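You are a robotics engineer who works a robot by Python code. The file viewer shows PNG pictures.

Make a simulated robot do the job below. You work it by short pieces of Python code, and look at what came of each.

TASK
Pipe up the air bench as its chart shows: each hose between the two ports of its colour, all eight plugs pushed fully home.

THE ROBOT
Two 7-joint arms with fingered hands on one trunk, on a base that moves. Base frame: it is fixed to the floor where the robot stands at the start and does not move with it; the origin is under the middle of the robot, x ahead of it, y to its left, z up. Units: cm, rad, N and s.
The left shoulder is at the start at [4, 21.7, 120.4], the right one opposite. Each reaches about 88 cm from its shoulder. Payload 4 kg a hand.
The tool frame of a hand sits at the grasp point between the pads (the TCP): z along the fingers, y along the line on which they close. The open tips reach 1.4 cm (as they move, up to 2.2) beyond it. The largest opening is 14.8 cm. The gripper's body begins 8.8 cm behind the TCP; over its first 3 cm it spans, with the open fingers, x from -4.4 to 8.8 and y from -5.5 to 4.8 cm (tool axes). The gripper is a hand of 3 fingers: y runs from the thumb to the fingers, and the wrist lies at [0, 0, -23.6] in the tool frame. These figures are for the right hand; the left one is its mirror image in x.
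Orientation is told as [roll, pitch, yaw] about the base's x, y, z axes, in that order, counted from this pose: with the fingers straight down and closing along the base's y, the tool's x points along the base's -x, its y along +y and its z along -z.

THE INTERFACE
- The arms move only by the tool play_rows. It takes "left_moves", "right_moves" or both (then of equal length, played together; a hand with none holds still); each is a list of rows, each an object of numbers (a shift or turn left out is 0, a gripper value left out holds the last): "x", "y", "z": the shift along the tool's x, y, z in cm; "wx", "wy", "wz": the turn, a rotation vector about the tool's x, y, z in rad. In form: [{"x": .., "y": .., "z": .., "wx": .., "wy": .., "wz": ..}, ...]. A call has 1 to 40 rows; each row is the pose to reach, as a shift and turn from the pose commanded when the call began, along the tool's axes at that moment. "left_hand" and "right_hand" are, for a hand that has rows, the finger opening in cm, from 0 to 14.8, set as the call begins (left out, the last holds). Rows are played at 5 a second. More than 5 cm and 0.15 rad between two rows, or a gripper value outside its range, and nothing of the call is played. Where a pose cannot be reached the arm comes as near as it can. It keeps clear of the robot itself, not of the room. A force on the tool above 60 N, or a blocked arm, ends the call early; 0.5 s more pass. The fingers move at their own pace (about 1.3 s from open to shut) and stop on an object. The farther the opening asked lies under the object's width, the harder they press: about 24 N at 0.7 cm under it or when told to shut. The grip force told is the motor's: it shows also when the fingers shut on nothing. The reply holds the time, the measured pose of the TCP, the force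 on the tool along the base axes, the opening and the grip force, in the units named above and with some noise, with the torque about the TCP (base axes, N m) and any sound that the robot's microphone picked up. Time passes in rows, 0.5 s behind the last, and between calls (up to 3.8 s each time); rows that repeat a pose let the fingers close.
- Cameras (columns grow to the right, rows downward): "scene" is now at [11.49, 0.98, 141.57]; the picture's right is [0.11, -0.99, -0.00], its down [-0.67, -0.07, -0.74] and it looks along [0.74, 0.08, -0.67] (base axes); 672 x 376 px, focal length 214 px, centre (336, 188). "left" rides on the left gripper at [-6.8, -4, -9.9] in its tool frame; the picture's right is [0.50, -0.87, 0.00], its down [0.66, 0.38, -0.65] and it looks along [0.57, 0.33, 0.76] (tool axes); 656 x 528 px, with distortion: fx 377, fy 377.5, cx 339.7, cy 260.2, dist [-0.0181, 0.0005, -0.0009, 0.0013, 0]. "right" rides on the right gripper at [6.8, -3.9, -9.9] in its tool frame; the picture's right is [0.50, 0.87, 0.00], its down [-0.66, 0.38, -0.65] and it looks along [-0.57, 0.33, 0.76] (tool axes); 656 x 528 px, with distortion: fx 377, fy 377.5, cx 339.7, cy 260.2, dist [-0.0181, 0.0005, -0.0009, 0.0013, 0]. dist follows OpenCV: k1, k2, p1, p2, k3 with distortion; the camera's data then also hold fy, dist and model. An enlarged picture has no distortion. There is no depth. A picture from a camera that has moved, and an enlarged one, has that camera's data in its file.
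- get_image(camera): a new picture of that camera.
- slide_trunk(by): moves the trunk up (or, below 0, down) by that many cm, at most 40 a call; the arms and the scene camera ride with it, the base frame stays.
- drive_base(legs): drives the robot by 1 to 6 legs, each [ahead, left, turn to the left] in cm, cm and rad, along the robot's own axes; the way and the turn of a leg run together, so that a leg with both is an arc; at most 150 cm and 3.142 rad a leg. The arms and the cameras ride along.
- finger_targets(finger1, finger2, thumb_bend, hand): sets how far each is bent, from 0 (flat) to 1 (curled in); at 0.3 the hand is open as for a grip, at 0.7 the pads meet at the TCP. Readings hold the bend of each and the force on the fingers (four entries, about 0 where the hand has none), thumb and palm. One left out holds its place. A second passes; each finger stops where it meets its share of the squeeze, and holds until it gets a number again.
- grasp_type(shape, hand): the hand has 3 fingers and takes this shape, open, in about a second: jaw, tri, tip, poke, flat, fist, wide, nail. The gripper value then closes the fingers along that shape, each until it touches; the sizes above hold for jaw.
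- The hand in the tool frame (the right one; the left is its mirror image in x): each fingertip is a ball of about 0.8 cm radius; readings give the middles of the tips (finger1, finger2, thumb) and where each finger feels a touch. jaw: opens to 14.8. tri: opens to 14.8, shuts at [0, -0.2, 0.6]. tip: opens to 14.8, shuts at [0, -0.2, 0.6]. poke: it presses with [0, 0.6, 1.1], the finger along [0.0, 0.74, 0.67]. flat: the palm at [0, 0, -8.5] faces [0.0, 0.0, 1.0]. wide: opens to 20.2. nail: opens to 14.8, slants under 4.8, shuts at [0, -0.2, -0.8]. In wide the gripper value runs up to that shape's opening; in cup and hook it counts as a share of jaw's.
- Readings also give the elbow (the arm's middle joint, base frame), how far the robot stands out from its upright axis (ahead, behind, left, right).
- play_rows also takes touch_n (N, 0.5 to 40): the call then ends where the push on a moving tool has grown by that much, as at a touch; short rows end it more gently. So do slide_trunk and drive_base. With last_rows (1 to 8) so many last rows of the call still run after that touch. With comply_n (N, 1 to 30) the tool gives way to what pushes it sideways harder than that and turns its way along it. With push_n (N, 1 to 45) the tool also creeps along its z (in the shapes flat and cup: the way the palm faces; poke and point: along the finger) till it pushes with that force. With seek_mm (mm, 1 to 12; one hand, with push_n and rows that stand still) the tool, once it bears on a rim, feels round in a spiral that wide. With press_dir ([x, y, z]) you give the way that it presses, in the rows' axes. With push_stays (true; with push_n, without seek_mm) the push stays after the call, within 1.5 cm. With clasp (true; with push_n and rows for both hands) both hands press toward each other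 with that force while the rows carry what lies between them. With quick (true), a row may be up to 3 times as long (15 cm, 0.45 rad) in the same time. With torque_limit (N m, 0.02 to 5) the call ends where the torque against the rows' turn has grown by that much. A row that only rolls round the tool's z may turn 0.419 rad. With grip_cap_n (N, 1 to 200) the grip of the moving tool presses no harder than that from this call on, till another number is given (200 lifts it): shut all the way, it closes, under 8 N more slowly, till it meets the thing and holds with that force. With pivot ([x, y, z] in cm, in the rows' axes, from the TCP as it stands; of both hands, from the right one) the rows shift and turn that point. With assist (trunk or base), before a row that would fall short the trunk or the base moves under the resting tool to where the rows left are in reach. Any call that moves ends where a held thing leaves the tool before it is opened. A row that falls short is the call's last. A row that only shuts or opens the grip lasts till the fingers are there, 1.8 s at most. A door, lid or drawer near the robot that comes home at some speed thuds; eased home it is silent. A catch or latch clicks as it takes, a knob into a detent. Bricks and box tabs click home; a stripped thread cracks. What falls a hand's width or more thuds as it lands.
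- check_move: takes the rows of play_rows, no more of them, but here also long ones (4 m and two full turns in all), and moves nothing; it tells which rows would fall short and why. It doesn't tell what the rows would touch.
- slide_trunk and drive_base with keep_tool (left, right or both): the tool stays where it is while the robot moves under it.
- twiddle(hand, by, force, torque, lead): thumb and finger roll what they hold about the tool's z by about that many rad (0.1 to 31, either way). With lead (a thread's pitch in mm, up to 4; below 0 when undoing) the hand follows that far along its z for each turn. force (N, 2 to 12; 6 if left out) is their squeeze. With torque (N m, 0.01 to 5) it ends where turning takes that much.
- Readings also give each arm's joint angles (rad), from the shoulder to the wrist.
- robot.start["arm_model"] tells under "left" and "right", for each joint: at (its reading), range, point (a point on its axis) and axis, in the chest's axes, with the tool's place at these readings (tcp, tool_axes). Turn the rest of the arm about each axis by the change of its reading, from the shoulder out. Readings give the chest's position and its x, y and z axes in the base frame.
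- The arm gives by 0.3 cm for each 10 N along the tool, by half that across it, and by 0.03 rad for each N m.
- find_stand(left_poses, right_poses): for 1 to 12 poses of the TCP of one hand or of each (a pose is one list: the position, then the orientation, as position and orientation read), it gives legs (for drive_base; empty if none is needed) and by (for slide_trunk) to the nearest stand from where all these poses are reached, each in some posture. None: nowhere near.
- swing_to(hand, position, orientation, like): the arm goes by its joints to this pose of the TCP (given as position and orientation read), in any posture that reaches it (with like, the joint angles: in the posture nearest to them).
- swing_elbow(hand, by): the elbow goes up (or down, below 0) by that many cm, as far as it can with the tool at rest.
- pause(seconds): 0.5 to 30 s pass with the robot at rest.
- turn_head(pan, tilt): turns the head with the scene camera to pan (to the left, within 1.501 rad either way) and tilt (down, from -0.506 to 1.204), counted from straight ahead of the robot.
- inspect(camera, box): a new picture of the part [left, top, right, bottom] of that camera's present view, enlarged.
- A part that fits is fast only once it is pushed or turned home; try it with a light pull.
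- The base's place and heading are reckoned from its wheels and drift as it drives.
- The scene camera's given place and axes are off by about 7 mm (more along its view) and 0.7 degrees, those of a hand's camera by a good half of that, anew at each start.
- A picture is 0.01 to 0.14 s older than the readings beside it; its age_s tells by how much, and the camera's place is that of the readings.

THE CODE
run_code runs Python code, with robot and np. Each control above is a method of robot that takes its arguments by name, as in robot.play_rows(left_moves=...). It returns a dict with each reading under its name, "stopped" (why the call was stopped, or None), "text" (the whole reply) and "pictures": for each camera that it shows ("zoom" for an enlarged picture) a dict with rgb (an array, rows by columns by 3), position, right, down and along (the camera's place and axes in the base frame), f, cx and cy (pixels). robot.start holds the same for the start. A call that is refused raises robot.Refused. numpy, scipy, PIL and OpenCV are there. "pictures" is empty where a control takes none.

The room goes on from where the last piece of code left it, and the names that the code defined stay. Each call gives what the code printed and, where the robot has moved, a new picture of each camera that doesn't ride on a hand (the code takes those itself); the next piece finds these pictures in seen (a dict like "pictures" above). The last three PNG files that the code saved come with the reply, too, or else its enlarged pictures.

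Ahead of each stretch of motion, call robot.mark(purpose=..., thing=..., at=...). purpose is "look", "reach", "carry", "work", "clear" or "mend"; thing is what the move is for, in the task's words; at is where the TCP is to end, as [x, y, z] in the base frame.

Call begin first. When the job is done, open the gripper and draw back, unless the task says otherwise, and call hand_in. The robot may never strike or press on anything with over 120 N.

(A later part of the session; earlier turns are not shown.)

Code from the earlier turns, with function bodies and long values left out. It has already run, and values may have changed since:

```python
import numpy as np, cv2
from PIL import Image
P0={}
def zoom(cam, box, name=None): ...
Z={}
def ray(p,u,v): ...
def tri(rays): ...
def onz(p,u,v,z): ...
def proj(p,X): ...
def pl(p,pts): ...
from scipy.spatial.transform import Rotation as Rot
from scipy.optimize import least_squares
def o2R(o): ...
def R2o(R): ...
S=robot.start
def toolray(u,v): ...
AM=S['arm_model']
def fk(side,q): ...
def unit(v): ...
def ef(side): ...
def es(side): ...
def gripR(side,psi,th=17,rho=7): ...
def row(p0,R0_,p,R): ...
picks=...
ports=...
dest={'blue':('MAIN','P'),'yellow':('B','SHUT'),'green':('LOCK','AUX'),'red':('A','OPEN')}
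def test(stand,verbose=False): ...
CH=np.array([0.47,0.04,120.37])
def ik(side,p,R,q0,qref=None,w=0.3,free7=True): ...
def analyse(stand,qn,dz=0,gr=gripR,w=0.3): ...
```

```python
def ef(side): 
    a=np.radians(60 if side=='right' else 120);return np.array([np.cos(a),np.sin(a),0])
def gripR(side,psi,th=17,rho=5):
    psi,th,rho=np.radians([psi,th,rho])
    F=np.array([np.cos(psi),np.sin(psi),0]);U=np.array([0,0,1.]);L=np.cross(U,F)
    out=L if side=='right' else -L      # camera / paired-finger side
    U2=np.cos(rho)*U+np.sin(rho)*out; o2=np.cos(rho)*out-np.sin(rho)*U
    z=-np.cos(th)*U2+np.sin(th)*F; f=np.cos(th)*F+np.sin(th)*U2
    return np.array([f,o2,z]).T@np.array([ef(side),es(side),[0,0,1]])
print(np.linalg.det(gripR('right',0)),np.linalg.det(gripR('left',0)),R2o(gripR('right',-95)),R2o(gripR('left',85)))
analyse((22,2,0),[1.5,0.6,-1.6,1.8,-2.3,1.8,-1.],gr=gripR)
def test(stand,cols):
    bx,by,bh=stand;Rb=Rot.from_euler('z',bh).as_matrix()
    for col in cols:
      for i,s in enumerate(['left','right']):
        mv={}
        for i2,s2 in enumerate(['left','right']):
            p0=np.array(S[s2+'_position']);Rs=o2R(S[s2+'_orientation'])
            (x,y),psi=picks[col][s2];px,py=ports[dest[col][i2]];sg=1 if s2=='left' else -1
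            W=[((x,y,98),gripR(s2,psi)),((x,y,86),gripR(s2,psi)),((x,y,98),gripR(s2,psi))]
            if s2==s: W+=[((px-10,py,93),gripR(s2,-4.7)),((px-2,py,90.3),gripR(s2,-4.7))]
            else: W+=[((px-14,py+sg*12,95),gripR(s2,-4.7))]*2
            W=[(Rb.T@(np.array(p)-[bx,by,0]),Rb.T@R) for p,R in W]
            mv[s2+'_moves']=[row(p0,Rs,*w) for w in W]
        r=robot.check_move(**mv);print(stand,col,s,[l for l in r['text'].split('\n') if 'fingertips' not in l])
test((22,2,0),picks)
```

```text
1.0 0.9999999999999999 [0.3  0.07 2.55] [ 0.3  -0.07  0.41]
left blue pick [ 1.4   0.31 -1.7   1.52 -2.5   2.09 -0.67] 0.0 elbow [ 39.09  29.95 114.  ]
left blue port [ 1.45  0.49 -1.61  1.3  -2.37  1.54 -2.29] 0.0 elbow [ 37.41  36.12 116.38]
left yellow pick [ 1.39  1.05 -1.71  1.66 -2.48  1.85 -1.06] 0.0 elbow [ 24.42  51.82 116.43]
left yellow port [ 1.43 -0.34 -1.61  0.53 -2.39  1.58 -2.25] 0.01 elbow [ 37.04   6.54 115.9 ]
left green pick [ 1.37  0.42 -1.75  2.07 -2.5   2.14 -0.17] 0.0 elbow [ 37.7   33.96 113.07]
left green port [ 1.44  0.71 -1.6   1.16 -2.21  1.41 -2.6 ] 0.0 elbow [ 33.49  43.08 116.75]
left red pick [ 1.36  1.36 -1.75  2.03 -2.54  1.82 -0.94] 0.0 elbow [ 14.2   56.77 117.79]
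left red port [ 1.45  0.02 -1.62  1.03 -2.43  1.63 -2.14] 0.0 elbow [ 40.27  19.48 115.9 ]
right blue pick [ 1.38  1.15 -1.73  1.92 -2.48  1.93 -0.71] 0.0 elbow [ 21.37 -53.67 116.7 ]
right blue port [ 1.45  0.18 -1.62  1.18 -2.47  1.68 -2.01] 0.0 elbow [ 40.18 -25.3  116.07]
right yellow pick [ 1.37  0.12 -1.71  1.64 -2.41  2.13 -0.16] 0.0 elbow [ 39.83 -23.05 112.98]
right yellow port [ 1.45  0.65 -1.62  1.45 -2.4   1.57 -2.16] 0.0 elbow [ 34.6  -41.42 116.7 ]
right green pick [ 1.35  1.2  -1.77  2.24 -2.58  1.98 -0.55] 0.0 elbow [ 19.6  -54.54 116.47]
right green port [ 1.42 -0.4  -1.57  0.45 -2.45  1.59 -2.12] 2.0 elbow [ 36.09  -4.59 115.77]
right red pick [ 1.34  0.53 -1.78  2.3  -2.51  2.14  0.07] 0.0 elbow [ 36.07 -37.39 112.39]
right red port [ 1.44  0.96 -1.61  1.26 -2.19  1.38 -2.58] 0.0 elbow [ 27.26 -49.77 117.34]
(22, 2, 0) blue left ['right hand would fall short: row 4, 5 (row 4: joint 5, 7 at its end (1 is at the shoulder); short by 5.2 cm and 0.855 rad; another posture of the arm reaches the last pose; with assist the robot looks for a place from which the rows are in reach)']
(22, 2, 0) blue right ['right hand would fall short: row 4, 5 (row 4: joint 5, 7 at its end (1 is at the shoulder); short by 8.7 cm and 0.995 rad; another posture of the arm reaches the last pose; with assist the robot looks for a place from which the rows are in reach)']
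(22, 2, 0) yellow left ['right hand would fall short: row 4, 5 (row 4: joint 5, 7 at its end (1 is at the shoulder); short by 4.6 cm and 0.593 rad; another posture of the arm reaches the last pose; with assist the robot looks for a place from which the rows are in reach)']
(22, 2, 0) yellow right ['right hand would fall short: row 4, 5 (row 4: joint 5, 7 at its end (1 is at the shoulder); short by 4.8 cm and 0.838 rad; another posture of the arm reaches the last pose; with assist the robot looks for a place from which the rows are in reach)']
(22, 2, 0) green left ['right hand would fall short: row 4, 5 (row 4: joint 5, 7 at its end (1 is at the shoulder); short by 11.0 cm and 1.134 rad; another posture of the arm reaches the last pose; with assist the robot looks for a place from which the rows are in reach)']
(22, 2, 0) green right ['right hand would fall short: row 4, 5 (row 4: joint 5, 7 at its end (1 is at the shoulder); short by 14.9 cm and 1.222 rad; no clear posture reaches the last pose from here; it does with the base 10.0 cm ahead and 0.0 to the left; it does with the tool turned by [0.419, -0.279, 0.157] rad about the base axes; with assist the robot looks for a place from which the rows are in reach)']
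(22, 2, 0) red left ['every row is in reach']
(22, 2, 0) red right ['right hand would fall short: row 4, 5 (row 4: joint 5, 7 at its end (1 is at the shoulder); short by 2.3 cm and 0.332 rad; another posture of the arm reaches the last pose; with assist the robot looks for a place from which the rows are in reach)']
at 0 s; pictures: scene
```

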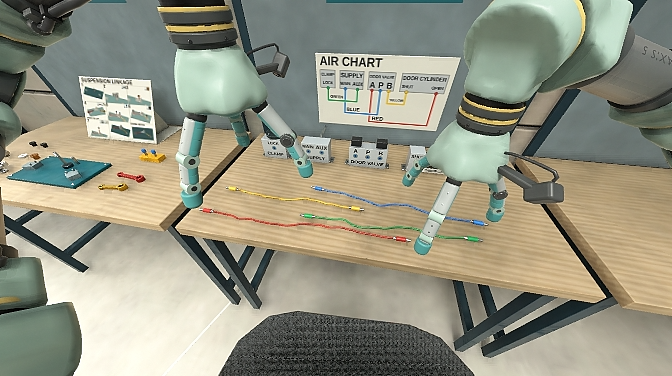

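```python
def rows_from(p0,Rs,W):
    out=[];prev=np.zeros(3)
    for p,R in W:
        r=row(p0,Rs,p,R);w=np.array([r['wx'],r['wy'],r['wz']]);n=np.linalg.norm(w)
        if n>1e-6:
            w2=w*(1-2*np.pi/n)
            if np.linalg.norm(w2-prev)<np.linalg.norm(w-prev): w=w2
        r.update(wx=float(w[0]),wy=float(w[1]),wz=float(w[2]));prev=w;out.append(r)
    return out
def test(stand,cols,pstand=None):
    for col in cols:
      for i,s in enumerate(['left','right']):
        mv={}
        for i2,s2 in enumerate(['left','right']):
            p0=np.array(S[s2+'_position']);Rs=o2R(S[s2+'_orientation'])
            (x,y),psi=picks[col][s2];px,py=ports[dest[col][i2]];sg=1 if s2=='left' else -1
            W=[((x,y,98),gripR(s2,psi)),((x,y,86),gripR(s2,psi)),((x,y,98),gripR(s2,psi))]
            W=[(np.array(p)-[*stand,0],R) for p,R in W]
            if s2==s: W2=[((px-10,py,93),gripR(s2,-4.7)),((px-2,py,90.3),gripR(s2,-4.7))]
            else: W2=[((px-12,py+sg*10,95),gripR(s2,-4.7))]*2
            W+=[(np.array(p)-[*(pstand or stand),0],R) for p,R in W2]
            mv[s2+'_moves']=rows_from(p0,Rs,W)
        r=robot.check_move(**mv);print(stand,col,s,[l for l in r['text'].split('\n') if 'fingertips' not in l])
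test((20,-5),['blue','yellow','red']);test((20,-5),['green'],(20,15))
im=P0['left']['rgb'].copy()
im=(255*(im/255.)**0.55).astype(np.uint8)
im=cv2.resize(im,None,fx=1.5,fy=1.5)
for z,c in [(30,(255,0,0)),(85,(0,255,0)),(100,(0,128,255))]:
    for x in (12,16,20):
        pts=np.array([proj(P0['left'],(x,y,z)) for y in np.linspace(-13,13,9)])*1.5
        cv2.polylines(im,[pts.astype(np.int32)],False,c,1);cv2.putText(im,f'{x}',tuple(pts[-1].astype(int).tolist()),0,.45,c,1)
Image.fromarray(im).save('a.png')
```

```text
(20, -5) blue left ['every row is in reach']
(20, -5) blue right ['every row is in reach']
(20, -5) yellow left ['every row is in reach']
(20, -5) yellow right ['every row is in reach']
(20, -5) red left ['every row is in reach']
(20, -5) red right ['every row is in reach']
(20, -5) green left ['every row is in reach']
(20, -5) green right ['every row is in reach']
at 0 s; pictures: scene, a.png
```

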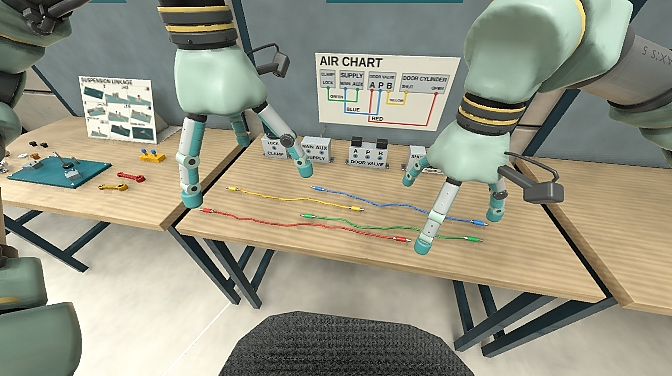

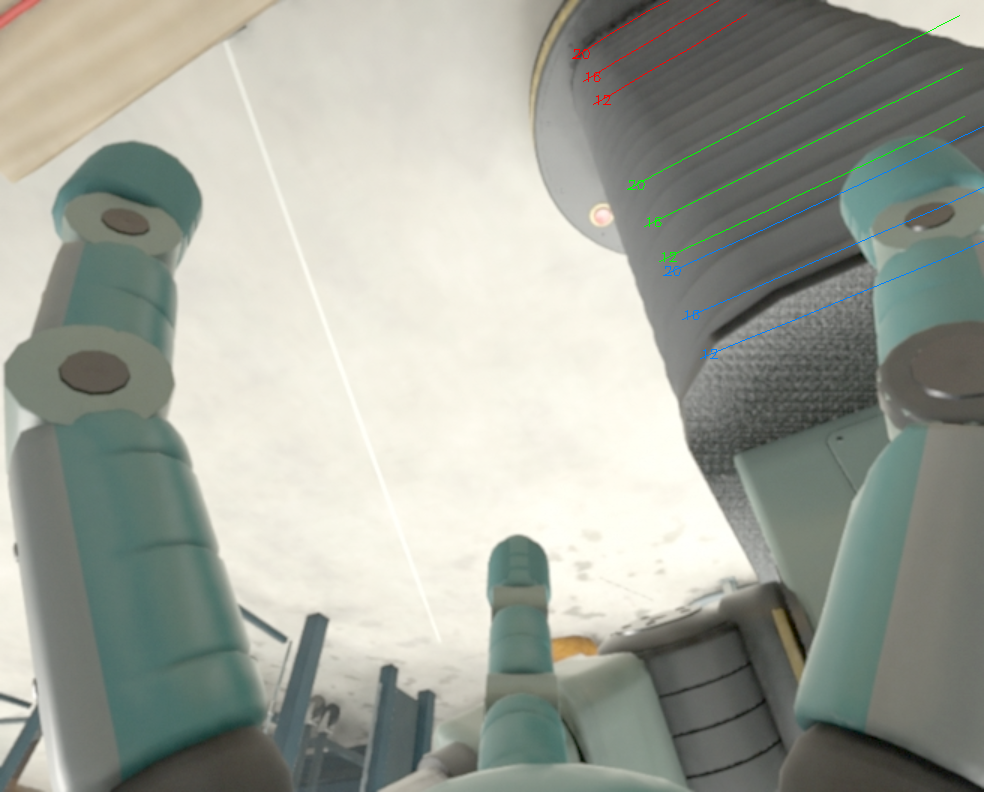

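```python
for uv in [(165,0),(380,145),(560,275)]: print(onz(P0['right'],*uv,85))
print(onz(P0['left'],10,121,85),onz(P0['left'],185,0,85))
robot.mark(purpose='reach',thing='blue hose',at=[53,-16,116])
r=robot.drive_base(legs=[[18,0.7,-0.082]])
print(r['text'])
P1={}
for c in ['left','right']:
    rr=robot.get_image(camera=c);P1[c]=rr['pictures'][c];Image.fromarray(P1[c]['rgb']).save(f'{c}.png')
print(rr.keys())
```

```text
[ 40.44 -28.84  85.  ]
[42.22 -4.31 85.  ]
[45.62 30.15 85.  ]
[47.43 58.72 85.  ] [45.34 29.38 85.  ]
time_s: 2.6
left_position: [53.51, 13.45, 123.62]
left_orientation: [-0.003, 0.002, -0.084]
left_wrist_force: [0.1, 0.1, -0.8]
left_wrist_torque: [-0.02, -0.01, 0.02]
left_finger_gap: 14.8
left_grasp_force: 0.1
left_shape: jaw
left_bend: [0.3, 0.3, 0.3]
left_finger forces: [0.1, 0.1, 0.1, 0.0, 0.1, 0.0]
left_fingertips: [[-7.11, 4.13, 0.56], [7.1, 4.09, 0.58], [-0.05, -8.16, 0.61]]
left_joint angles: [2.154, 0.675, -1.368, 1.993, -1.782, 2.365, -0.988]
left_elbow: [50.22, 39.2, 137.75]
right_position: [52.4, -16.3, 116.05]
right_orientation: [0.002, 0.002, -0.087]
right_wrist_force: [0.6, -0.4, 0.1]
right_wrist_torque: [-0.01, 0.04, 0.02]
right_finger_gap: 14.78
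right_grasp_force: 0.1
right_shape: jaw
right_bend: [0.3, 0.3, 0.3]
right_finger forces: [0.1, 0.0, 0.0, 0.0, 0.1, 0.0]
right_fingertips: [[7.09, 4.11, 0.55], [-7.17, 4.13, 0.57], [-0.02, -8.24, 0.55]]
right_joint angles: [1.869, 0.592, -1.241, 2.107, -1.96, 2.344, 2.327]
right_elbow: [48.39, -42.66, 130.85]
trunk travel left (down, up): [-37.5, 13.1]
robot x, y, heading: [17.93, -0.16, -0.084]
stands out: [44.1, 27.6, 49.1, 46.8]
chest position: [18.05, -0.22, 120.38]
chest axes: [[0.9965, -0.0841, -0.0033], [0.0841, 0.9965, -0.0002], [0.0033, -0.0001, 1.0]]
head pan, tilt: [0.106, 0.733]
dict_keys(['stopped', 'text', 'taken', 'pictures'])
at 3 s; pictures: scene, left.png, right.png
```

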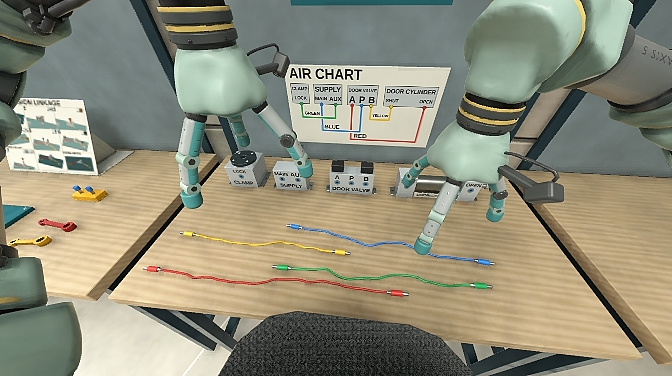

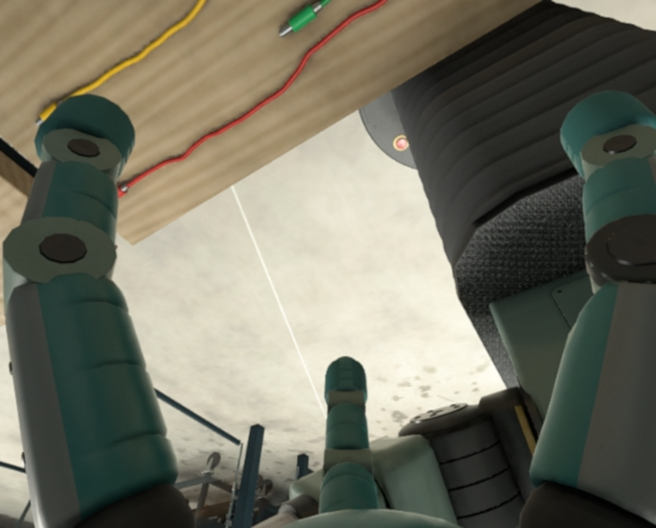

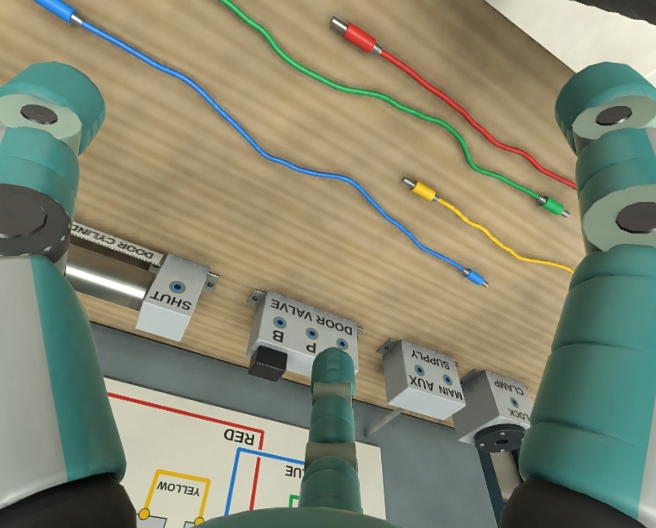

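```python
from scipy import ndimage as ndi
def zoom_at(cam,full,X,half,name=None):
    u,v=proj(full,X);H,W=full['rgb'].shape[:2];hh=half*H/W
    l=min(max(u-half,0),W-2*half);t=min(max(v-hh,0),H-2*hh)
    return zoom(cam,[round(l),round(t),round(l+2*half),round(t+2*hh)],name)
def find_port(p,X,maxd=120):
    im=p['rgb'].astype(float);b=ndi.gaussian_filter(im[...,2]-im[...,0],0.8)
    m=b>45;lab,n=ndi.label(m);u,v=proj(p,X);best=None
    for i in range(1,n+1):
        mi=lab==i
        if mi.sum()<40: continue
        fi=ndi.binary_fill_holes(mi)
        if fi.sum()<1.12*mi.sum(): continue
        c=max(cv2.findContours(fi.astype(np.uint8),cv2.RETR_EXTERNAL,cv2.CHAIN_APPROX_NONE)[0],key=len)
        e=cv2.fitEllipse(c);d=np.hypot(e[0][0]-u,e[0][1]-v)
        if abs(np.pi/4*(e[1][0]+1)*(e[1][1]+1)/fi.sum()-1)>0.08: continue
        if d<maxd and (best is None or d<best[0]): best=(d,e)
    return None if best is None else best[1]
def colmask(im,col):
    hsv=cv2.cvtColor(cv2.GaussianBlur(im,(0,0),0.8),cv2.COLOR_RGB2HSV).astype(float);h=hsv[...,0]*2;s=hsv[...,1]/255;v=hsv[...,2]/255
    if col=='blue': return (h>198)&(h<235)&(s>0.42)&(v>0.2)
    if col=='green': return (h>105)&(h<155)&(s>0.42)&(v>0.15)
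    if col=='red': return ((h>345)|(h<12))&(s>0.45)&(v>0.2)
    if col=='yellow': return (h>38)&(h<62)&(s>0.6)&(v>0.3)
def find_body(p,X,col,maxd=150):
    m=ndi.binary_fill_holes(colmask(p['rgb'],col));sc=p['f']/((np.array(X)-p['position'])@p['along'])
    k=int(sc*0.9)|1;ker=cv2.getStructuringElement(cv2.MORPH_ELLIPSE,(k,k))
    m=cv2.morphologyEx(m.astype(np.uint8),cv2.MORPH_CLOSE,np.ones((3,3),np.uint8))
    o=cv2.morphologyEx(m,cv2.MORPH_OPEN,ker);lab,n=ndi.label(o);u,v=proj(p,X);best=None
    for i in range(1,n+1):
        cy,cx=ndi.center_of_mass(lab==i);d=np.hypot(cx-u,cy-v)
        if d<maxd and (best is None or d<best[0]): best=(d,i)
    if best is None: return None
    k2=int(sc*0.22)|1
    mm=cv2.dilate((lab==best[1]).astype(np.uint8),np.ones((k2,k2),np.uint8))&m
    c=max(cv2.findContours(mm,cv2.RETR_EXTERNAL,cv2.CHAIN_APPROX_NONE)[0],key=len);h=cv2.convexHull(c)
    M=cv2.moments(h);return (M['m10']/M['m00'],M['m01']/M['m00']),h[:,0,:]
FE={k:np.array([*v,90.3]) for k,v in ports.items()}
for c in picks:
    for s in picks[c]: FE[c+s[0].upper()]=np.array([*picks[c][s][0],85.6])
OBS=[];VID=[0];SEG=[1]
def add(cam,p,name,uv,vid,seg,sig=1.):
    o,d=ray(p,*uv);C=np.array([p['right'],p['down'],p['along']]).T;U_,_,V_=np.linalg.svd(C);C=U_@V_
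    dc=C.T@d;OBS.append(dict(cam=cam,name=name,xy=dc[:2]/dc[2],o=o,C=C,vid=vid,seg=seg,sig=sig))
def sheet(tiles,name,ncol=4,w=300):
    if not tiles: return
    ts=[cv2.resize(t,(w,int(w*0.7))) for t in tiles]
    while len(ts)%ncol: ts.append(np.zeros_like(ts[0]))
    Image.fromarray(np.vstack([np.hstack(ts[i:i+ncol]) for i in range(0,len(ts),ncol)])).save(name)
def measure(cam,names,fname=None,keep=True):
    full=robot.get_image(camera=cam)['pictures'][cam];VID[0]+=1;tiles=[];H,W=full['rgb'].shape[:2];res={}
    for n in names:
        X=FE[n];dep=(X-full['position'])@full['along']
        if dep<3: continue
        u,v=proj(full,X)
        if not(5<u<W-5 and 5<v<H-5): continue
        half=max(56,3.6*full['f']/dep)
        p=zoom_at(cam,full,X,half);im=p['rgb'].copy();sc=p['f']/dep
        if n in ports:
            e=find_port(p,X,2.2*sc)
            if e is not None:
                cv2.ellipse(im,e,(255,0,0),1);res[n]=(p,e)
                if keep: add(cam,p,n,e[0],VID[0],SEG[0],0.5)
        else:
            e=find_body(p,X,n[:-1],3*sc)
            if e is not None and e[1][:,0].min()>1 and e[1][:,1].min()>1 and e[1][:,0].max()<im.shape[1]-2 and e[1][:,1].max()<im.shape[0]-2:
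                cv2.polylines(im,[e[1]],True,(255,0,255),2);res[n]=(p,e)
                if keep: add(cam,p,n,e[0],VID[0],SEG[0],1.)
        cv2.putText(im,n+(' ok' if n in res else ' --'),(5,35),0,1.2,(0,0,0),3);tiles.append(im)
    if fname: sheet(tiles,fname)
    return full,res
_,m1s=measure('scene',list(FE),'a.png')
_,m1r=measure('right',list(FE),'b.png')
_,m1l=measure('left',['greenL'],None)
for i in range(4): print(robot.get_image(camera='right')['pictures']['right']['position'],robot.get_image(camera='right')['pictures']['right']['along']*100)
```

```text
[ 45.21 -19.73 125.8 ] [ 59.07  27.76 -75.77]
[ 45.21 -19.73 125.8 ] [ 59.07  27.76 -75.77]
[ 45.21 -19.73 125.8 ] [ 59.07  27.76 -75.77]
[ 45.21 -19.73 125.8 ] [ 59.07  27.76 -75.77]
at 3 s; pictures: a.png, b.png
```

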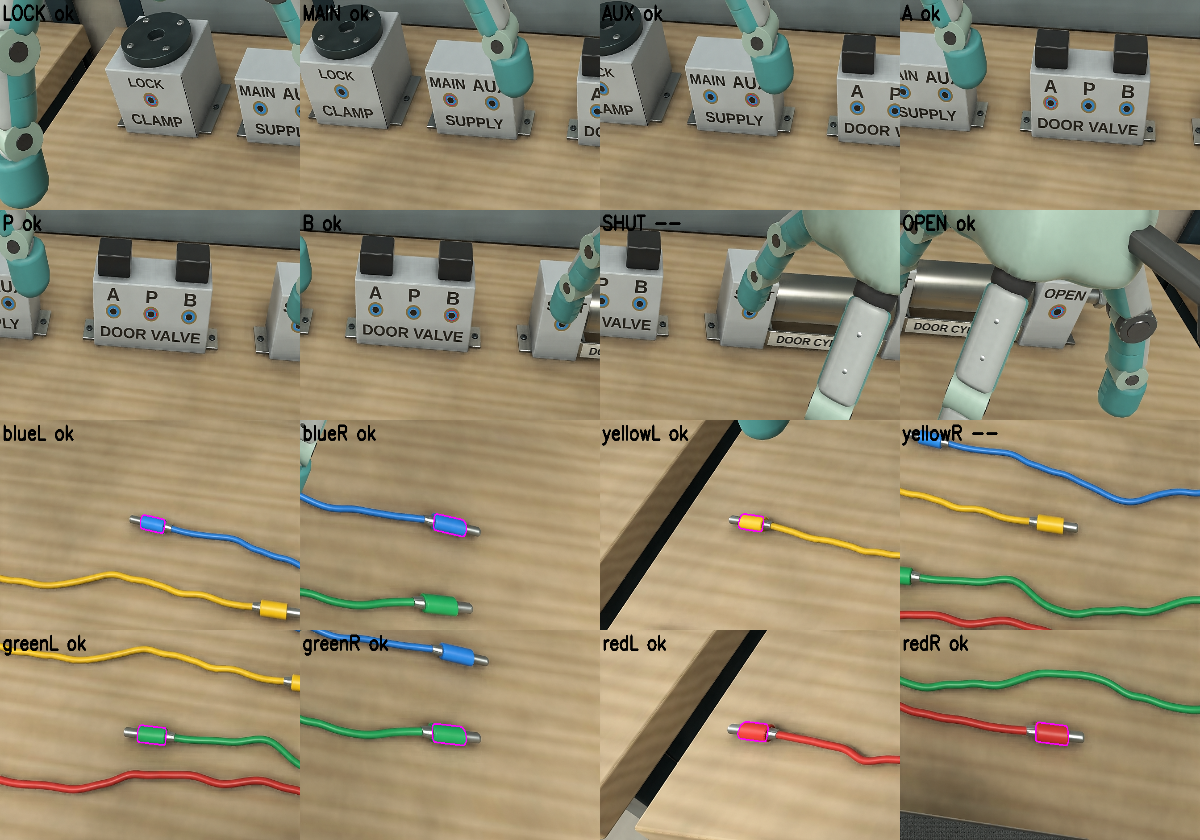

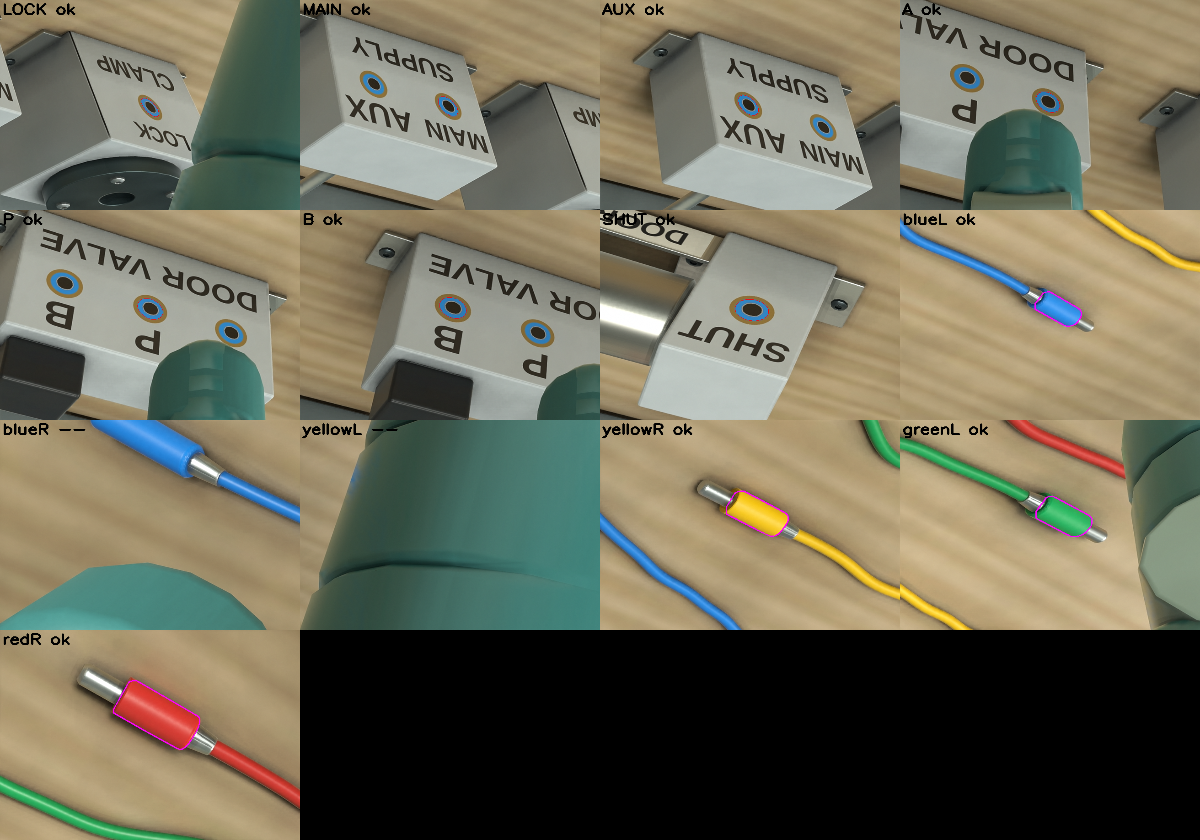

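```python
# earlier views (before the drive)
def old(cam,p,names,vid):
    for n in names:
        e=find_port(p,FE[n],60) if n in ports else find_body(p,FE[n],n[:-1],80)
        if e is None: print('miss',n);continue
        add(cam,p,n,e[0],vid,0,0.5 if n in ports else 1.)
old('right',Z['r1'],['A','P','B','SHUT'],-1);old('right',Z['r3'],['LOCK','MAIN'],-1);old('right',Z['r2'],['redR','yellowR','greenL','blueL'],-1)
old('scene',Z['s1'],['A','P','B'],-2);old('scene',Z['s5'],['LOCK','MAIN','AUX'],-2);old('scene',Z['s2'],['redR','yellowR','greenL','blueL'],-2)
old('scene',Z['s3'],['yellowL','redL'],-2);old('scene',Z['s4'],['blueR','greenR'],-2)
CAL={c:np.zeros(6) for c in ['scene','left','right']};SEGC={};ZPRI=[None];ZP=[85.6]
SEGPOS={0:(0,0),1:(18,0)}
def ba(verbose=True):
    names=sorted({o['name'] for o in OBS});segs=sorted({o['seg'] for o in OBS}-{SEG[0]});cams=list(CAL)
    x0=np.r_[np.concatenate([FE[n] for n in names]),np.concatenate([CAL[c] for c in cams]),np.zeros(3*len(segs)),ZP[0],90.3];N=len(names)
    ni=np.array([names.index(o['name']) for o in OBS]);ci=np.array([cams.index(o['cam']) for o in OBS]);si=np.array([segs.index(o['seg']) if o['seg'] in segs else -1 for o in OBS])
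    O=np.array([o['o'] for o in OBS]);C=np.array([o['C'] for o in OBS]);XY=np.array([o['xy'] for o in OBS]);sg=np.array([o['sig'] for o in OBS])
    isp=np.array([n in ports for n in names]);c0=np.array([*SEGPOS[SEG[0]],0])
    def un(x): return x[:3*N].reshape(-1,3),x[3*N:3*N+18].reshape(3,6),np.vstack([x[3*N+18:-2].reshape(-1,3),np.zeros((1,3))])
    def err(x):
        X,K,G=un(x);P=X[ni]-c0;g=G[si]
        P=np.c_[P[:,0]*np.cos(g[:,2])-P[:,1]*np.sin(g[:,2])+g[:,0],P[:,0]*np.sin(g[:,2])+P[:,1]*np.cos(g[:,2])+g[:,1],P[:,2]]+c0
        c=np.einsum('nji,nj->ni',C,P-O)-K[ci,:3];c=Rot.from_rotvec(K[ci,3:]).inv().apply(c)
        return c[:,:2]-XY*c[:,2:],c[:,2]
    def f(x):
        X,K,G=un(x);e,dep=err(x)
        s=np.hypot(0.05*sg,0.0008*dep*np.where(ci==0,1.5,1))
        pri=np.array([[.5,.5,.8,.01,.01,.01],[.3,.3,.4,.006,.006,.006],[.3,.3,.4,.006,.006,.006]])
        return np.r_[(e/s[:,None]).ravel(),(K/pri).ravel(),(G[:-1]/[.6,.6,.008]).ravel(),(X[~isp,2]-x[-2])/0.04,(X[isp,2]-x[-1])/0.15,0 if ZPRI[0] is None else (x[-2]-ZPRI[0])/0.05]
    s=least_squares(f,x0,loss='soft_l1',f_scale=2);X,K,G=un(s.x)
    for n,p in zip(names,X): FE[n]=p.copy()
    for c,k in zip(cams,K): CAL[c]=k.copy()
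    ZP[0]=s.x[-2];e,dep=err(s.x)
    if verbose:
        for n in names:
            if '_' not in n: print(n,FE[n],'n',(ni==names.index(n)).sum(),'maxres',np.linalg.norm(e[ni==names.index(n)],axis=1).max().round(2))
    print({c:(CAL[c][:3].round(2).tolist(),np.degrees(CAL[c][3:]).round(2).tolist()) for c in cams},'seg',G[:-1].round(3).tolist(),'zplug',s.x[-2].round(2),'rms',np.sqrt((e**2).mean()).round(3))
    return e
def cal(cam,p):
    q=dict(p);C=np.array([p['right'],p['down'],p['along']]).T;U_,_,V_=np.linalg.svd(C);C=U_@V_
    q['position']=np.array(p['position'])+C@CAL[cam][:3];C=C@Rot.from_rotvec(CAL[cam][3:]).as_matrix()
    q['right'],q['down'],q['along']=C.T;return q
e=ba()
```

```text
miss yellowR
A [88.04  0.59 90.6 ] n 4 maxres 0.04
AUX [89.08 15.2  90.61] n 3 maxres 0.03
B [87.3  -9.68 90.62] n 4 maxres 0.05
LOCK [90.58 36.82 90.62] n 4 maxres 0.05
MAIN [89.51 21.12 90.6 ] n 4 maxres 0.03
OPEN [ 84.6  -46.2   90.61] n 1 maxres 0.0
P [87.68 -4.54 90.6 ] n 4 maxres 0.05
SHUT [ 86.23 -24.35  90.65] n 2 maxres 0.02
blueL [71.2  14.03 85.96] n 4 maxres 0.05
blueR [ 60.07 -41.05  85.96] n 2 maxres 0.06
greenL [57.24 15.14 85.96] n 4 maxres 0.07
greenR [ 53.37 -36.95  85.96] n 2 maxres 0.08
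redL [56.09 50.69 85.96] n 2 maxres 0.06
redR [ 51.12 -15.03  85.95] n 4 maxres 0.08
yellowL [67.74 46.91 85.96] n 2 maxres 0.03
yellowR [62.27 -0.69 85.95] n 2 maxres 0.05
{'scene': ([0.07, 0.03, -0.54], [-0.19, 0.07, 0.04]), 'left': ([-0.0, -0.0, 0.0], [-0.0, -0.0, 0.0]), 'right': ([-0.01, 0.02, 0.13], [-0.17, -0.18, -0.14])} seg [[-0.282, -0.077, 0.003]] zplug 85.96 rms 0.027
at 3 s; pictures: none, as the robot has not moved
```

```python
def projv(p,X):
    d=np.asarray(X)-p['position'];z=d@p['along'];return np.stack([p['cx']+p['f']*(d@p['right'])/z,p['cy']+p['f']*(d@p['down'])/z],-1)
def circ(c,a,r,n=72):
    a=unit(a);e1=unit(np.cross(a,[0.01,0.02,1]));e2=np.cross(a,e1);t=np.linspace(0,2*np.pi,n,endpoint=False)
    return c+r*(np.outer(np.cos(t),e1)+np.outer(np.sin(t),e2))
def hd(psi,pit=0): psi,pit=np.radians([psi,pit]);return np.array([np.cos(psi)*np.cos(pit),np.sin(psi)*np.cos(pit),np.sin(pit)])
def fit_body(p,hull,X,psi,rl=None):
    ang=np.linspace(0,2*np.pi,72,endpoint=False);D=np.c_[np.cos(ang),np.sin(ang)];hs=(hull@D.T).max(0)+0.3
    def f(x):
        r,l=(x[3],x[4]) if rl is None else rl;c=np.array([x[0],x[1],X[2]]);a=hd(x[2]);b=0.06
        P=np.vstack([circ(c+a*s*(l/2-b),a,r) for s in (1,-1)]+[circ(c+a*s*l/2,a,r-b) for s in (1,-1)])
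        return (projv(p,P)@D.T).max(0)-hs
    s=least_squares(f,[X[0],X[1],psi]+([.75,3] if rl is None else []),loss='soft_l1');return s.x,np.sqrt((s.fun**2).mean())
for cam,m in [('scene',m1s),('right',m1r),('left',m1l)]:
    for n,(p,e) in m.items():
        if n in ports:
            pc=cal(cam,p);print(cam,n,'ring d',round((max(e[1])+1)*np.linalg.norm(FE[n]-pc['position'])*((unit(FE[n]-pc['position'])@pc['along']))/pc['f'],2));continue
        x,r=fit_body(cal(cam,p),e[1],FE[n],picks[n[:-1]]['left' if n[-1]=='L' else 'right'][1]);print(cam,n,x,round(r,2))
# camera -> tool constant from readings
def camT(p):
    C=np.array([p['right'],p['down'],p['along']]).T;U_,_,V_=np.linalg.svd(C);return np.array(p['position'],float),U_@V_
CT={'left':[],'right':[]}
def note_ct(s,rd,p):
    o,C=camT(p);R=o2R(rd[s+'_orientation']);t=np.array(rd[s+'_position'])
    CT[s].append(np.r_[C.T@(t-o),Rot.from_matrix(C.T@R).as_quat()])
r_drive=r if isinstance(r,dict) else None
for s in CT:
    note_ct(s,S,P0[s])
note_ct('left',{'left_position':[53.51,13.45,123.62],'left_orientation':[-0.003,0.002,-0.084]},P1['left'])
note_ct('right',{'right_position':[52.4,-16.3,116.05],'right_orientation':[0.002,0.002,-0.087]},P1['right'])
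print(CT)
def toolpose(s,p=None):
    p=p or robot.get_image(camera=s)['pictures'][s];o,C=camT(p);A=np.array(CT[s])
    return o+C@A[:,:3].mean(0),C@Rot.from_quat(A[:,3:]).mean().as_matrix()
for s in CT: t,R=toolpose(s);print(t,R2o(R)*100)
```

```text
scene LOCK ring d 1.69
scene MAIN ring d 1.64
scene AUX ring d 1.61
scene A ring d 1.59
scene P ring d 1.59
scene B ring d 1.63
scene OPEN ring d 1.84
scene blueL [71.18 13.98 78.65  0.66  2.72] 0.23
scene blueR [  60.04  -41.04 -100.35    0.69    2.61] 0.53
scene yellowL [67.73 46.9  82.33  0.72  2.21] 0.71
scene greenL [57.24 15.09 84.8   0.66  2.74] 0.5
scene greenR [ 53.34 -36.96 -92.85   0.67   2.53] 0.6
scene redL [56.06 50.69 83.65 -0.62  2.11] 1.2
scene redR [ 51.07 -14.99 -93.33   0.66   2.82] 0.51
right LOCK ring d 1.82
right MAIN ring d 1.73
right AUX ring d 1.69
right A ring d 1.61
right P ring d 1.6
right B ring d 1.61
right SHUT ring d 1.71
right blueL [71.24 14.06 78.41  0.67  2.29] 0.86
right yellowR [ 62.3   -0.7  -96.64   0.68   2.58] 0.68
right greenL [57.25 15.13 84.55 -0.61  2.17] 1.38
right redR [ 51.15 -15.04 -93.45   0.65   2.81] 0.91
{'left': [array([ 0.01, -0.47, 12.72,  0.3 , -0.17,  0.47,  0.81]), array([-0.02, -0.47, 12.67,  0.3 , -0.17,  0.47,  0.81])], 'right': [array([ 0.06, -0.32, 12.7 ,  0.3 ,  0.17, -0.47,  0.81]), array([ 0.04, -0.33, 12.59,  0.3 ,  0.17, -0.47,  0.81])]}
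[ 53.48  13.45 123.6 ] [-0.19  0.24 -8.43]
[ 52.43 -16.28 116.01] [ 0.24  0.13 -8.57]
at 3 s; pictures: none, as the robot has not moved
```

```python
from scipy.interpolate import PchipInterpolator, CubicSpline
SIDES=['left','right'];LAST={}
def after(r,show=True):
    LAST.update(r)
    for s in SIDES:
        if np.linalg.norm(r[s+'_wrist_force'])<3 and not r['stopped']:
            note_ct(s,r,robot.get_image(camera=s)['pictures'][s])
    if show:
        print('t',r['time_s'],'stopped',r['stopped'],[l for l in r['text'].split('\n') if ':' not in l or l.split(':')[0] not in r])
        for s in SIDES: print(' ',s,r[s+'_position'],r[s+'_orientation'],'F',r[s+'_wrist_force'],'q',r[s+'_joint angles'],'ff',r[s+'_finger forces'])
    return r
def curve(p0,Rs,W):
    rs=rows_from(p0,Rs,W);A=np.array([[0]*6]+[[r[k] for k in ('x','y','z','wx','wy','wz')] for r in rs],float)
    Pw=np.array([p0]+[w[0] for w in W],float)
    d=np.maximum(np.maximum(np.linalg.norm(np.diff(A[:,:3],axis=0),axis=1)/4,np.linalg.norm(np.diff(A[:,3:],axis=0),axis=1)/0.125),1e-3)
    t=np.r_[0,np.cumsum(d)];T=t[-1];t=t/T
    if len(W)==1: return (lambda u:np.outer(u,A[1])),T
    cp=PchipInterpolator(t,Pw);cr=PchipInterpolator(t,A[:,3:])
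    return (lambda u:np.c_[(cp(u)-p0)@Rs,cr(u)]),T
def ease(n,a=0.2):
    x=(np.arange(n)+.5)/n;v=np.minimum(1,np.minimum(x,1-x)/a+0.15);return np.cumsum(v)/v.sum()
def plan(W,n=None,speed=1.,nmin=2,lin=False):
    cs={s:curve(*toolpose(s),W[s]) for s in W}
    if n is None: n=max(nmin,int(np.ceil(max(c[1] for c in cs.values())*1.2/speed)))
    while True:
        u=np.arange(1,n+1)/n if lin else ease(n);A={s:cs[s][0](u) for s in cs};ok=True
        for a in A.values():
            b=np.vstack([np.zeros(6),a]);Rr=Rot.from_rotvec(b[:,3:])
            if np.linalg.norm(np.diff(b[:,:3],axis=0),axis=1).max()>4.8 or (Rr[:-1].inv()*Rr[1:]).magnitude().max()>0.145 or np.linalg.norm(np.diff(b[:,3:],axis=0),axis=1).max()>0.148: ok=False
        if ok: break
        n+=1
    return {s+'_moves':[dict(zip(('x','y','z','wx','wy','wz'),map(float,a))) for a in A[s]] for s in A}
def chk(mv):
    t=robot.check_move(**mv)['text'];ok='fall short' not in t
    if not ok: print(t)
    return ok
def go(W,n=None,speed=1.,nmin=2,lin=False,check=True,show=True,**kw):
    mv=plan(W,n,speed,nmin,lin)
    if check and not chk(mv): raise Exception('not in reach')
    return after(robot.play_rows(**mv,**kw),show)
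def snap(*cams):
    out={}
    for c in cams: out[c]=robot.get_image(camera=c)['pictures'][c];Image.fromarray(out[c]['rgb']).save(c+'.png')
    return out
PSI={'blueL':79,'blueR':-100,'yellowL':83,'yellowR':-96,'greenL':85.5,'greenR':-93,'redL':85,'redR':-93.4}
UP=np.array([0,0,1.])
def tcp_for(s,R,C,psi,back=0.45,gap=0.0):
    # TCP such that the plug body centre C lies in the grip
    return np.array(C)-hd(psi)*back-R@(es(s)*(-1.03-gap)+np.array([0,0,0.97]))
W={}
for s in SIDES:
    n='blue'+s[0].upper();R=gripR(s,PSI[n]);W[s]=[(tcp_for(s,R,FE[n],PSI[n],gap=.3)+UP*8,R)]
W['left'].insert(0,(np.array([66,13,106.]),W['left'][0][1]))
mv=plan(W);print(len(mv['left_moves']),chk(mv))
robot.mark(purpose='reach',thing='blue hose plugs',at=W['left'][-1][0].round(1).tolist())
r=go(W,left_hand=5.6,right_hand=5.6)
for s in SIDES: print(W[s][-1][0],toolpose(s)[0],r[s+'_bend'],r[s+'_fingertips'],r[s+'_finger_gap'])
pc=snap('left','right')
```

```text
25 True
t 8.7 stopped None []
  left [72.4, 12.97, 94.72] [0.306, -0.067, 0.304] F [-0.1, -0.3, 0.4] q [1.663, 0.405, -1.817, 1.508, -2.257, 2.047, -0.768] ff [0.0, 0.0, 0.0, 0.0, 0.0, 0.0]
  right [61.31, -40.73, 94.82] [0.302, 0.069, 2.462] F [0.0, 0.4, -0.2] q [1.854, 0.86, -2.091, 1.77, -2.14, 1.855, -0.693] ff [0.1, 0.0, 0.1, 0.0, 0.0, 0.0]
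[72.44 13.04 94.77] [72.28 13.01 94.77] [0.55, 0.55, 0.55] [[-3.09, 1.74, 0.62], [3.11, 1.81, 0.64], [0.01, -3.6, 0.57]] 5.51
[ 61.59 -40.57  94.77] [ 61.21 -40.65  94.88] [0.55, 0.55, 0.55] [[3.09, 1.8, 0.57], [-3.17, 1.73, 0.62], [-0.01, -3.58, 0.6]] 5.55
at 9 s; pictures: scene, left.png, right.png
```

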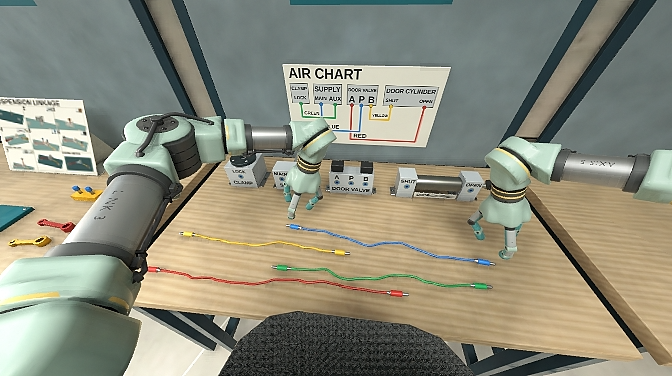

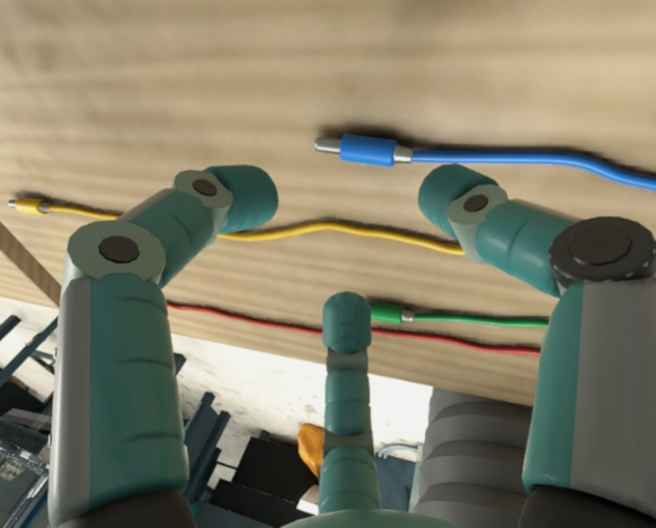

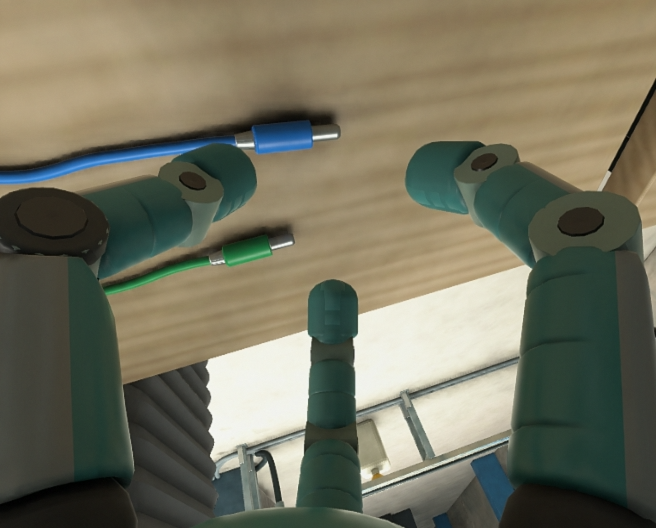

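```python
for s in SIDES:
    r=robot.finger_targets(hand=s,finger1=0.695,thumb_bend=0.695);after(r,False)
    print(r[s+'_bend'],r[s+'_fingertips'],r[s+'_finger_gap'],r[s+'_finger forces'],r[s+'_grasp_force'])
pc=snap('left','right')
zoom('scene',[440,140,580,270],'a.png');None
```

```text
[0.68, 0.55, 0.69] [[-1.0, 0.6, 0.54], [3.11, 1.81, 0.64], [0.04, -1.05, 0.64]] 0.34 [0.0, 0.0, 0.0, 0.0, 0.1, 0.1] 0.1
[0.68, 0.55, 0.69] [[0.9, 0.6, 0.7], [-3.17, 1.73, 0.62], [-0.01, -0.97, 0.53]] 0.29 [0.0, 0.0, 0.0, 0.0, 0.0, 0.0] 0.1
at 11 s; pictures: scene, left.png, right.png, a.png
```

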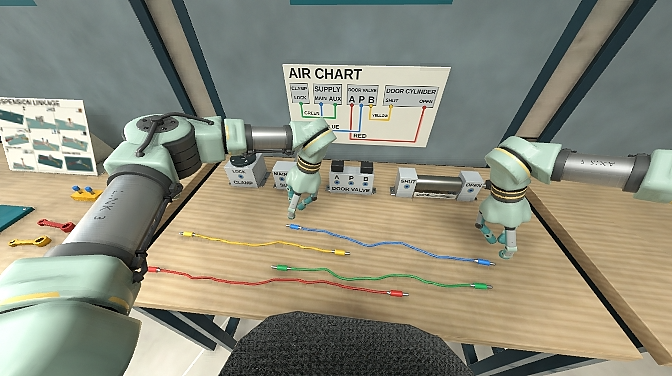

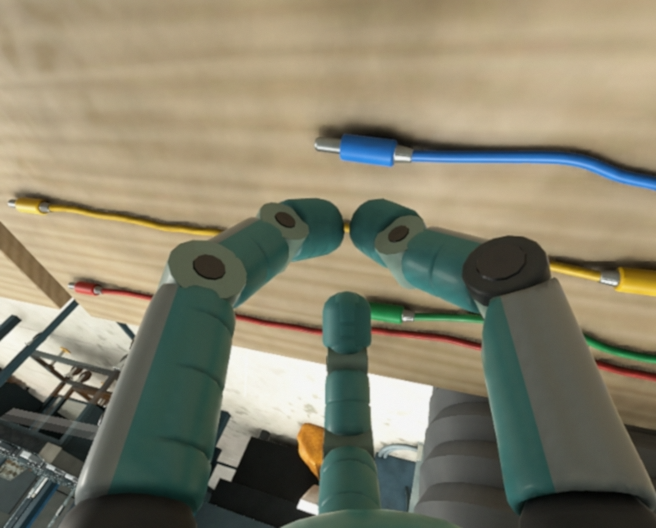

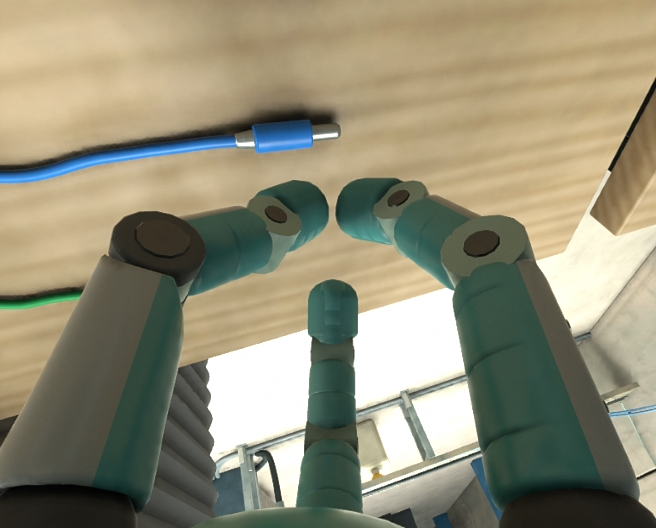

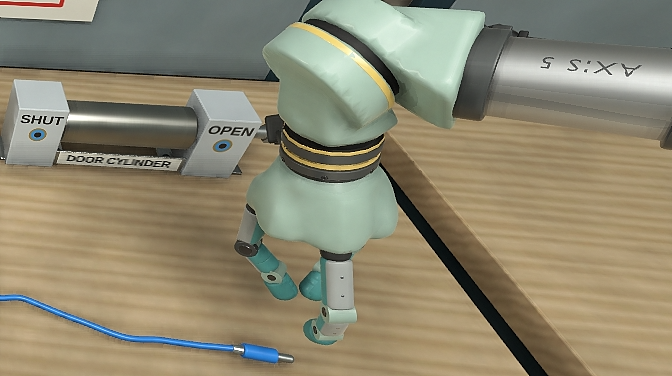

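```python
def toolray(s,p,u,v):
    t,R=toolpose(s,p);o,d=ray(p,u,v);return R.T@(o-t),R.T@d
for nm,ang,sg,pts in [('f1',30,-1,[(399,198),(482,243)]),('th',270,1,[(276,214),(160,238)])]:
    e=np.array([np.cos(np.radians(ang)),np.sin(np.radians(ang)),0]);n=np.array([-e[1],e[0],0])
    for uv in pts:
        o,d=toolray('right',pc['right'],*uv);t=(sg*1.0-o@n)/(d@n);X=o+t*d
        print(nm,'r',X@e,'z',X[2])
_,m2s=measure('scene',list(FE),'a.png')
_,m2r=measure('right',['blueR','greenR'],None)
_,m2l=measure('left',['blueL','greenL','yellowL','yellowR'],None)
print(m2r.keys(),m2l.keys())
e=ba()
Image.fromarray(m2r['blueR'][0]['rgb']).save('b.png');Image.fromarray(m2l['blueL'][0]['rgb']).save('c.png')
for cam,m in [('right',m2r),('left',m2l)]:
    for n,(p,e) in m.items():
        x,r_=fit_body(cal(cam,p),e[1],FE[n],PSI[n]);print(cam,n,x,round(r_,2))
```

```text
f1 r 2.481198952621908 z -0.40966155370872137
f1 r 4.021028888330052 z -3.481503138919904
th r 2.631885357981716 z -1.3438990432593627
th r 4.825705784700258 z -3.8312686187275657
dict_keys(['blueR']) dict_keys(['blueL', 'greenL'])
A [87.95  1.23 90.55] n 5 maxres 0.03
AUX [88.9  15.81 90.56] n 3 maxres 0.03
B [87.26 -9.03 90.56] n 5 maxres 0.04
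LOCK [90.28 37.41 90.59] n 5 maxres 0.05
MAIN [89.3  21.72 90.56] n 5 maxres 0.03
OPEN [ 84.79 -45.43  90.57] n 2 maxres 0.0
P [87.61 -3.9  90.55] n 5 maxres 0.03
SHUT [ 86.26 -23.65  90.59] n 3 maxres 0.03
blueL [71.07 14.52 85.94] n 6 maxres 0.06
blueR [ 60.31 -40.47  85.94] n 4 maxres 0.06
greenL [57.13 15.49 85.93] n 6 maxres 0.08
greenR [ 53.61 -36.45  85.94] n 3 maxres 0.1
redL [55.76 50.99 85.93] n 3 maxres 0.11
redR [ 51.22 -14.61  85.93] n 5 maxres 0.07
yellowL [67.42 47.35 85.93] n 2 maxres 0.05
yellowR [62.24 -0.24 85.93] n 2 maxres 0.05
{'scene': ([-0.05, 0.08, -0.39], [-0.22, -0.31, -0.17]), 'left': ([-0.03, -0.03, -0.16], [-0.02, -0.24, 0.24]), 'right': ([0.24, 0.08, 0.48], [-0.25, 0.13, -0.4])} seg [[-0.347, 0.08, 0.003]] zplug 85.93 rms 0.029
right blueR [  60.3   -40.47 -101.12    0.66    2.81] 0.78
left blueL [71.04 14.55 78.95  0.67  2.81] 0.59
left greenL [57.17 15.47 85.47 -0.59  2.44] 2.59
at 11 s; pictures: a.png, b.png, c.png
```

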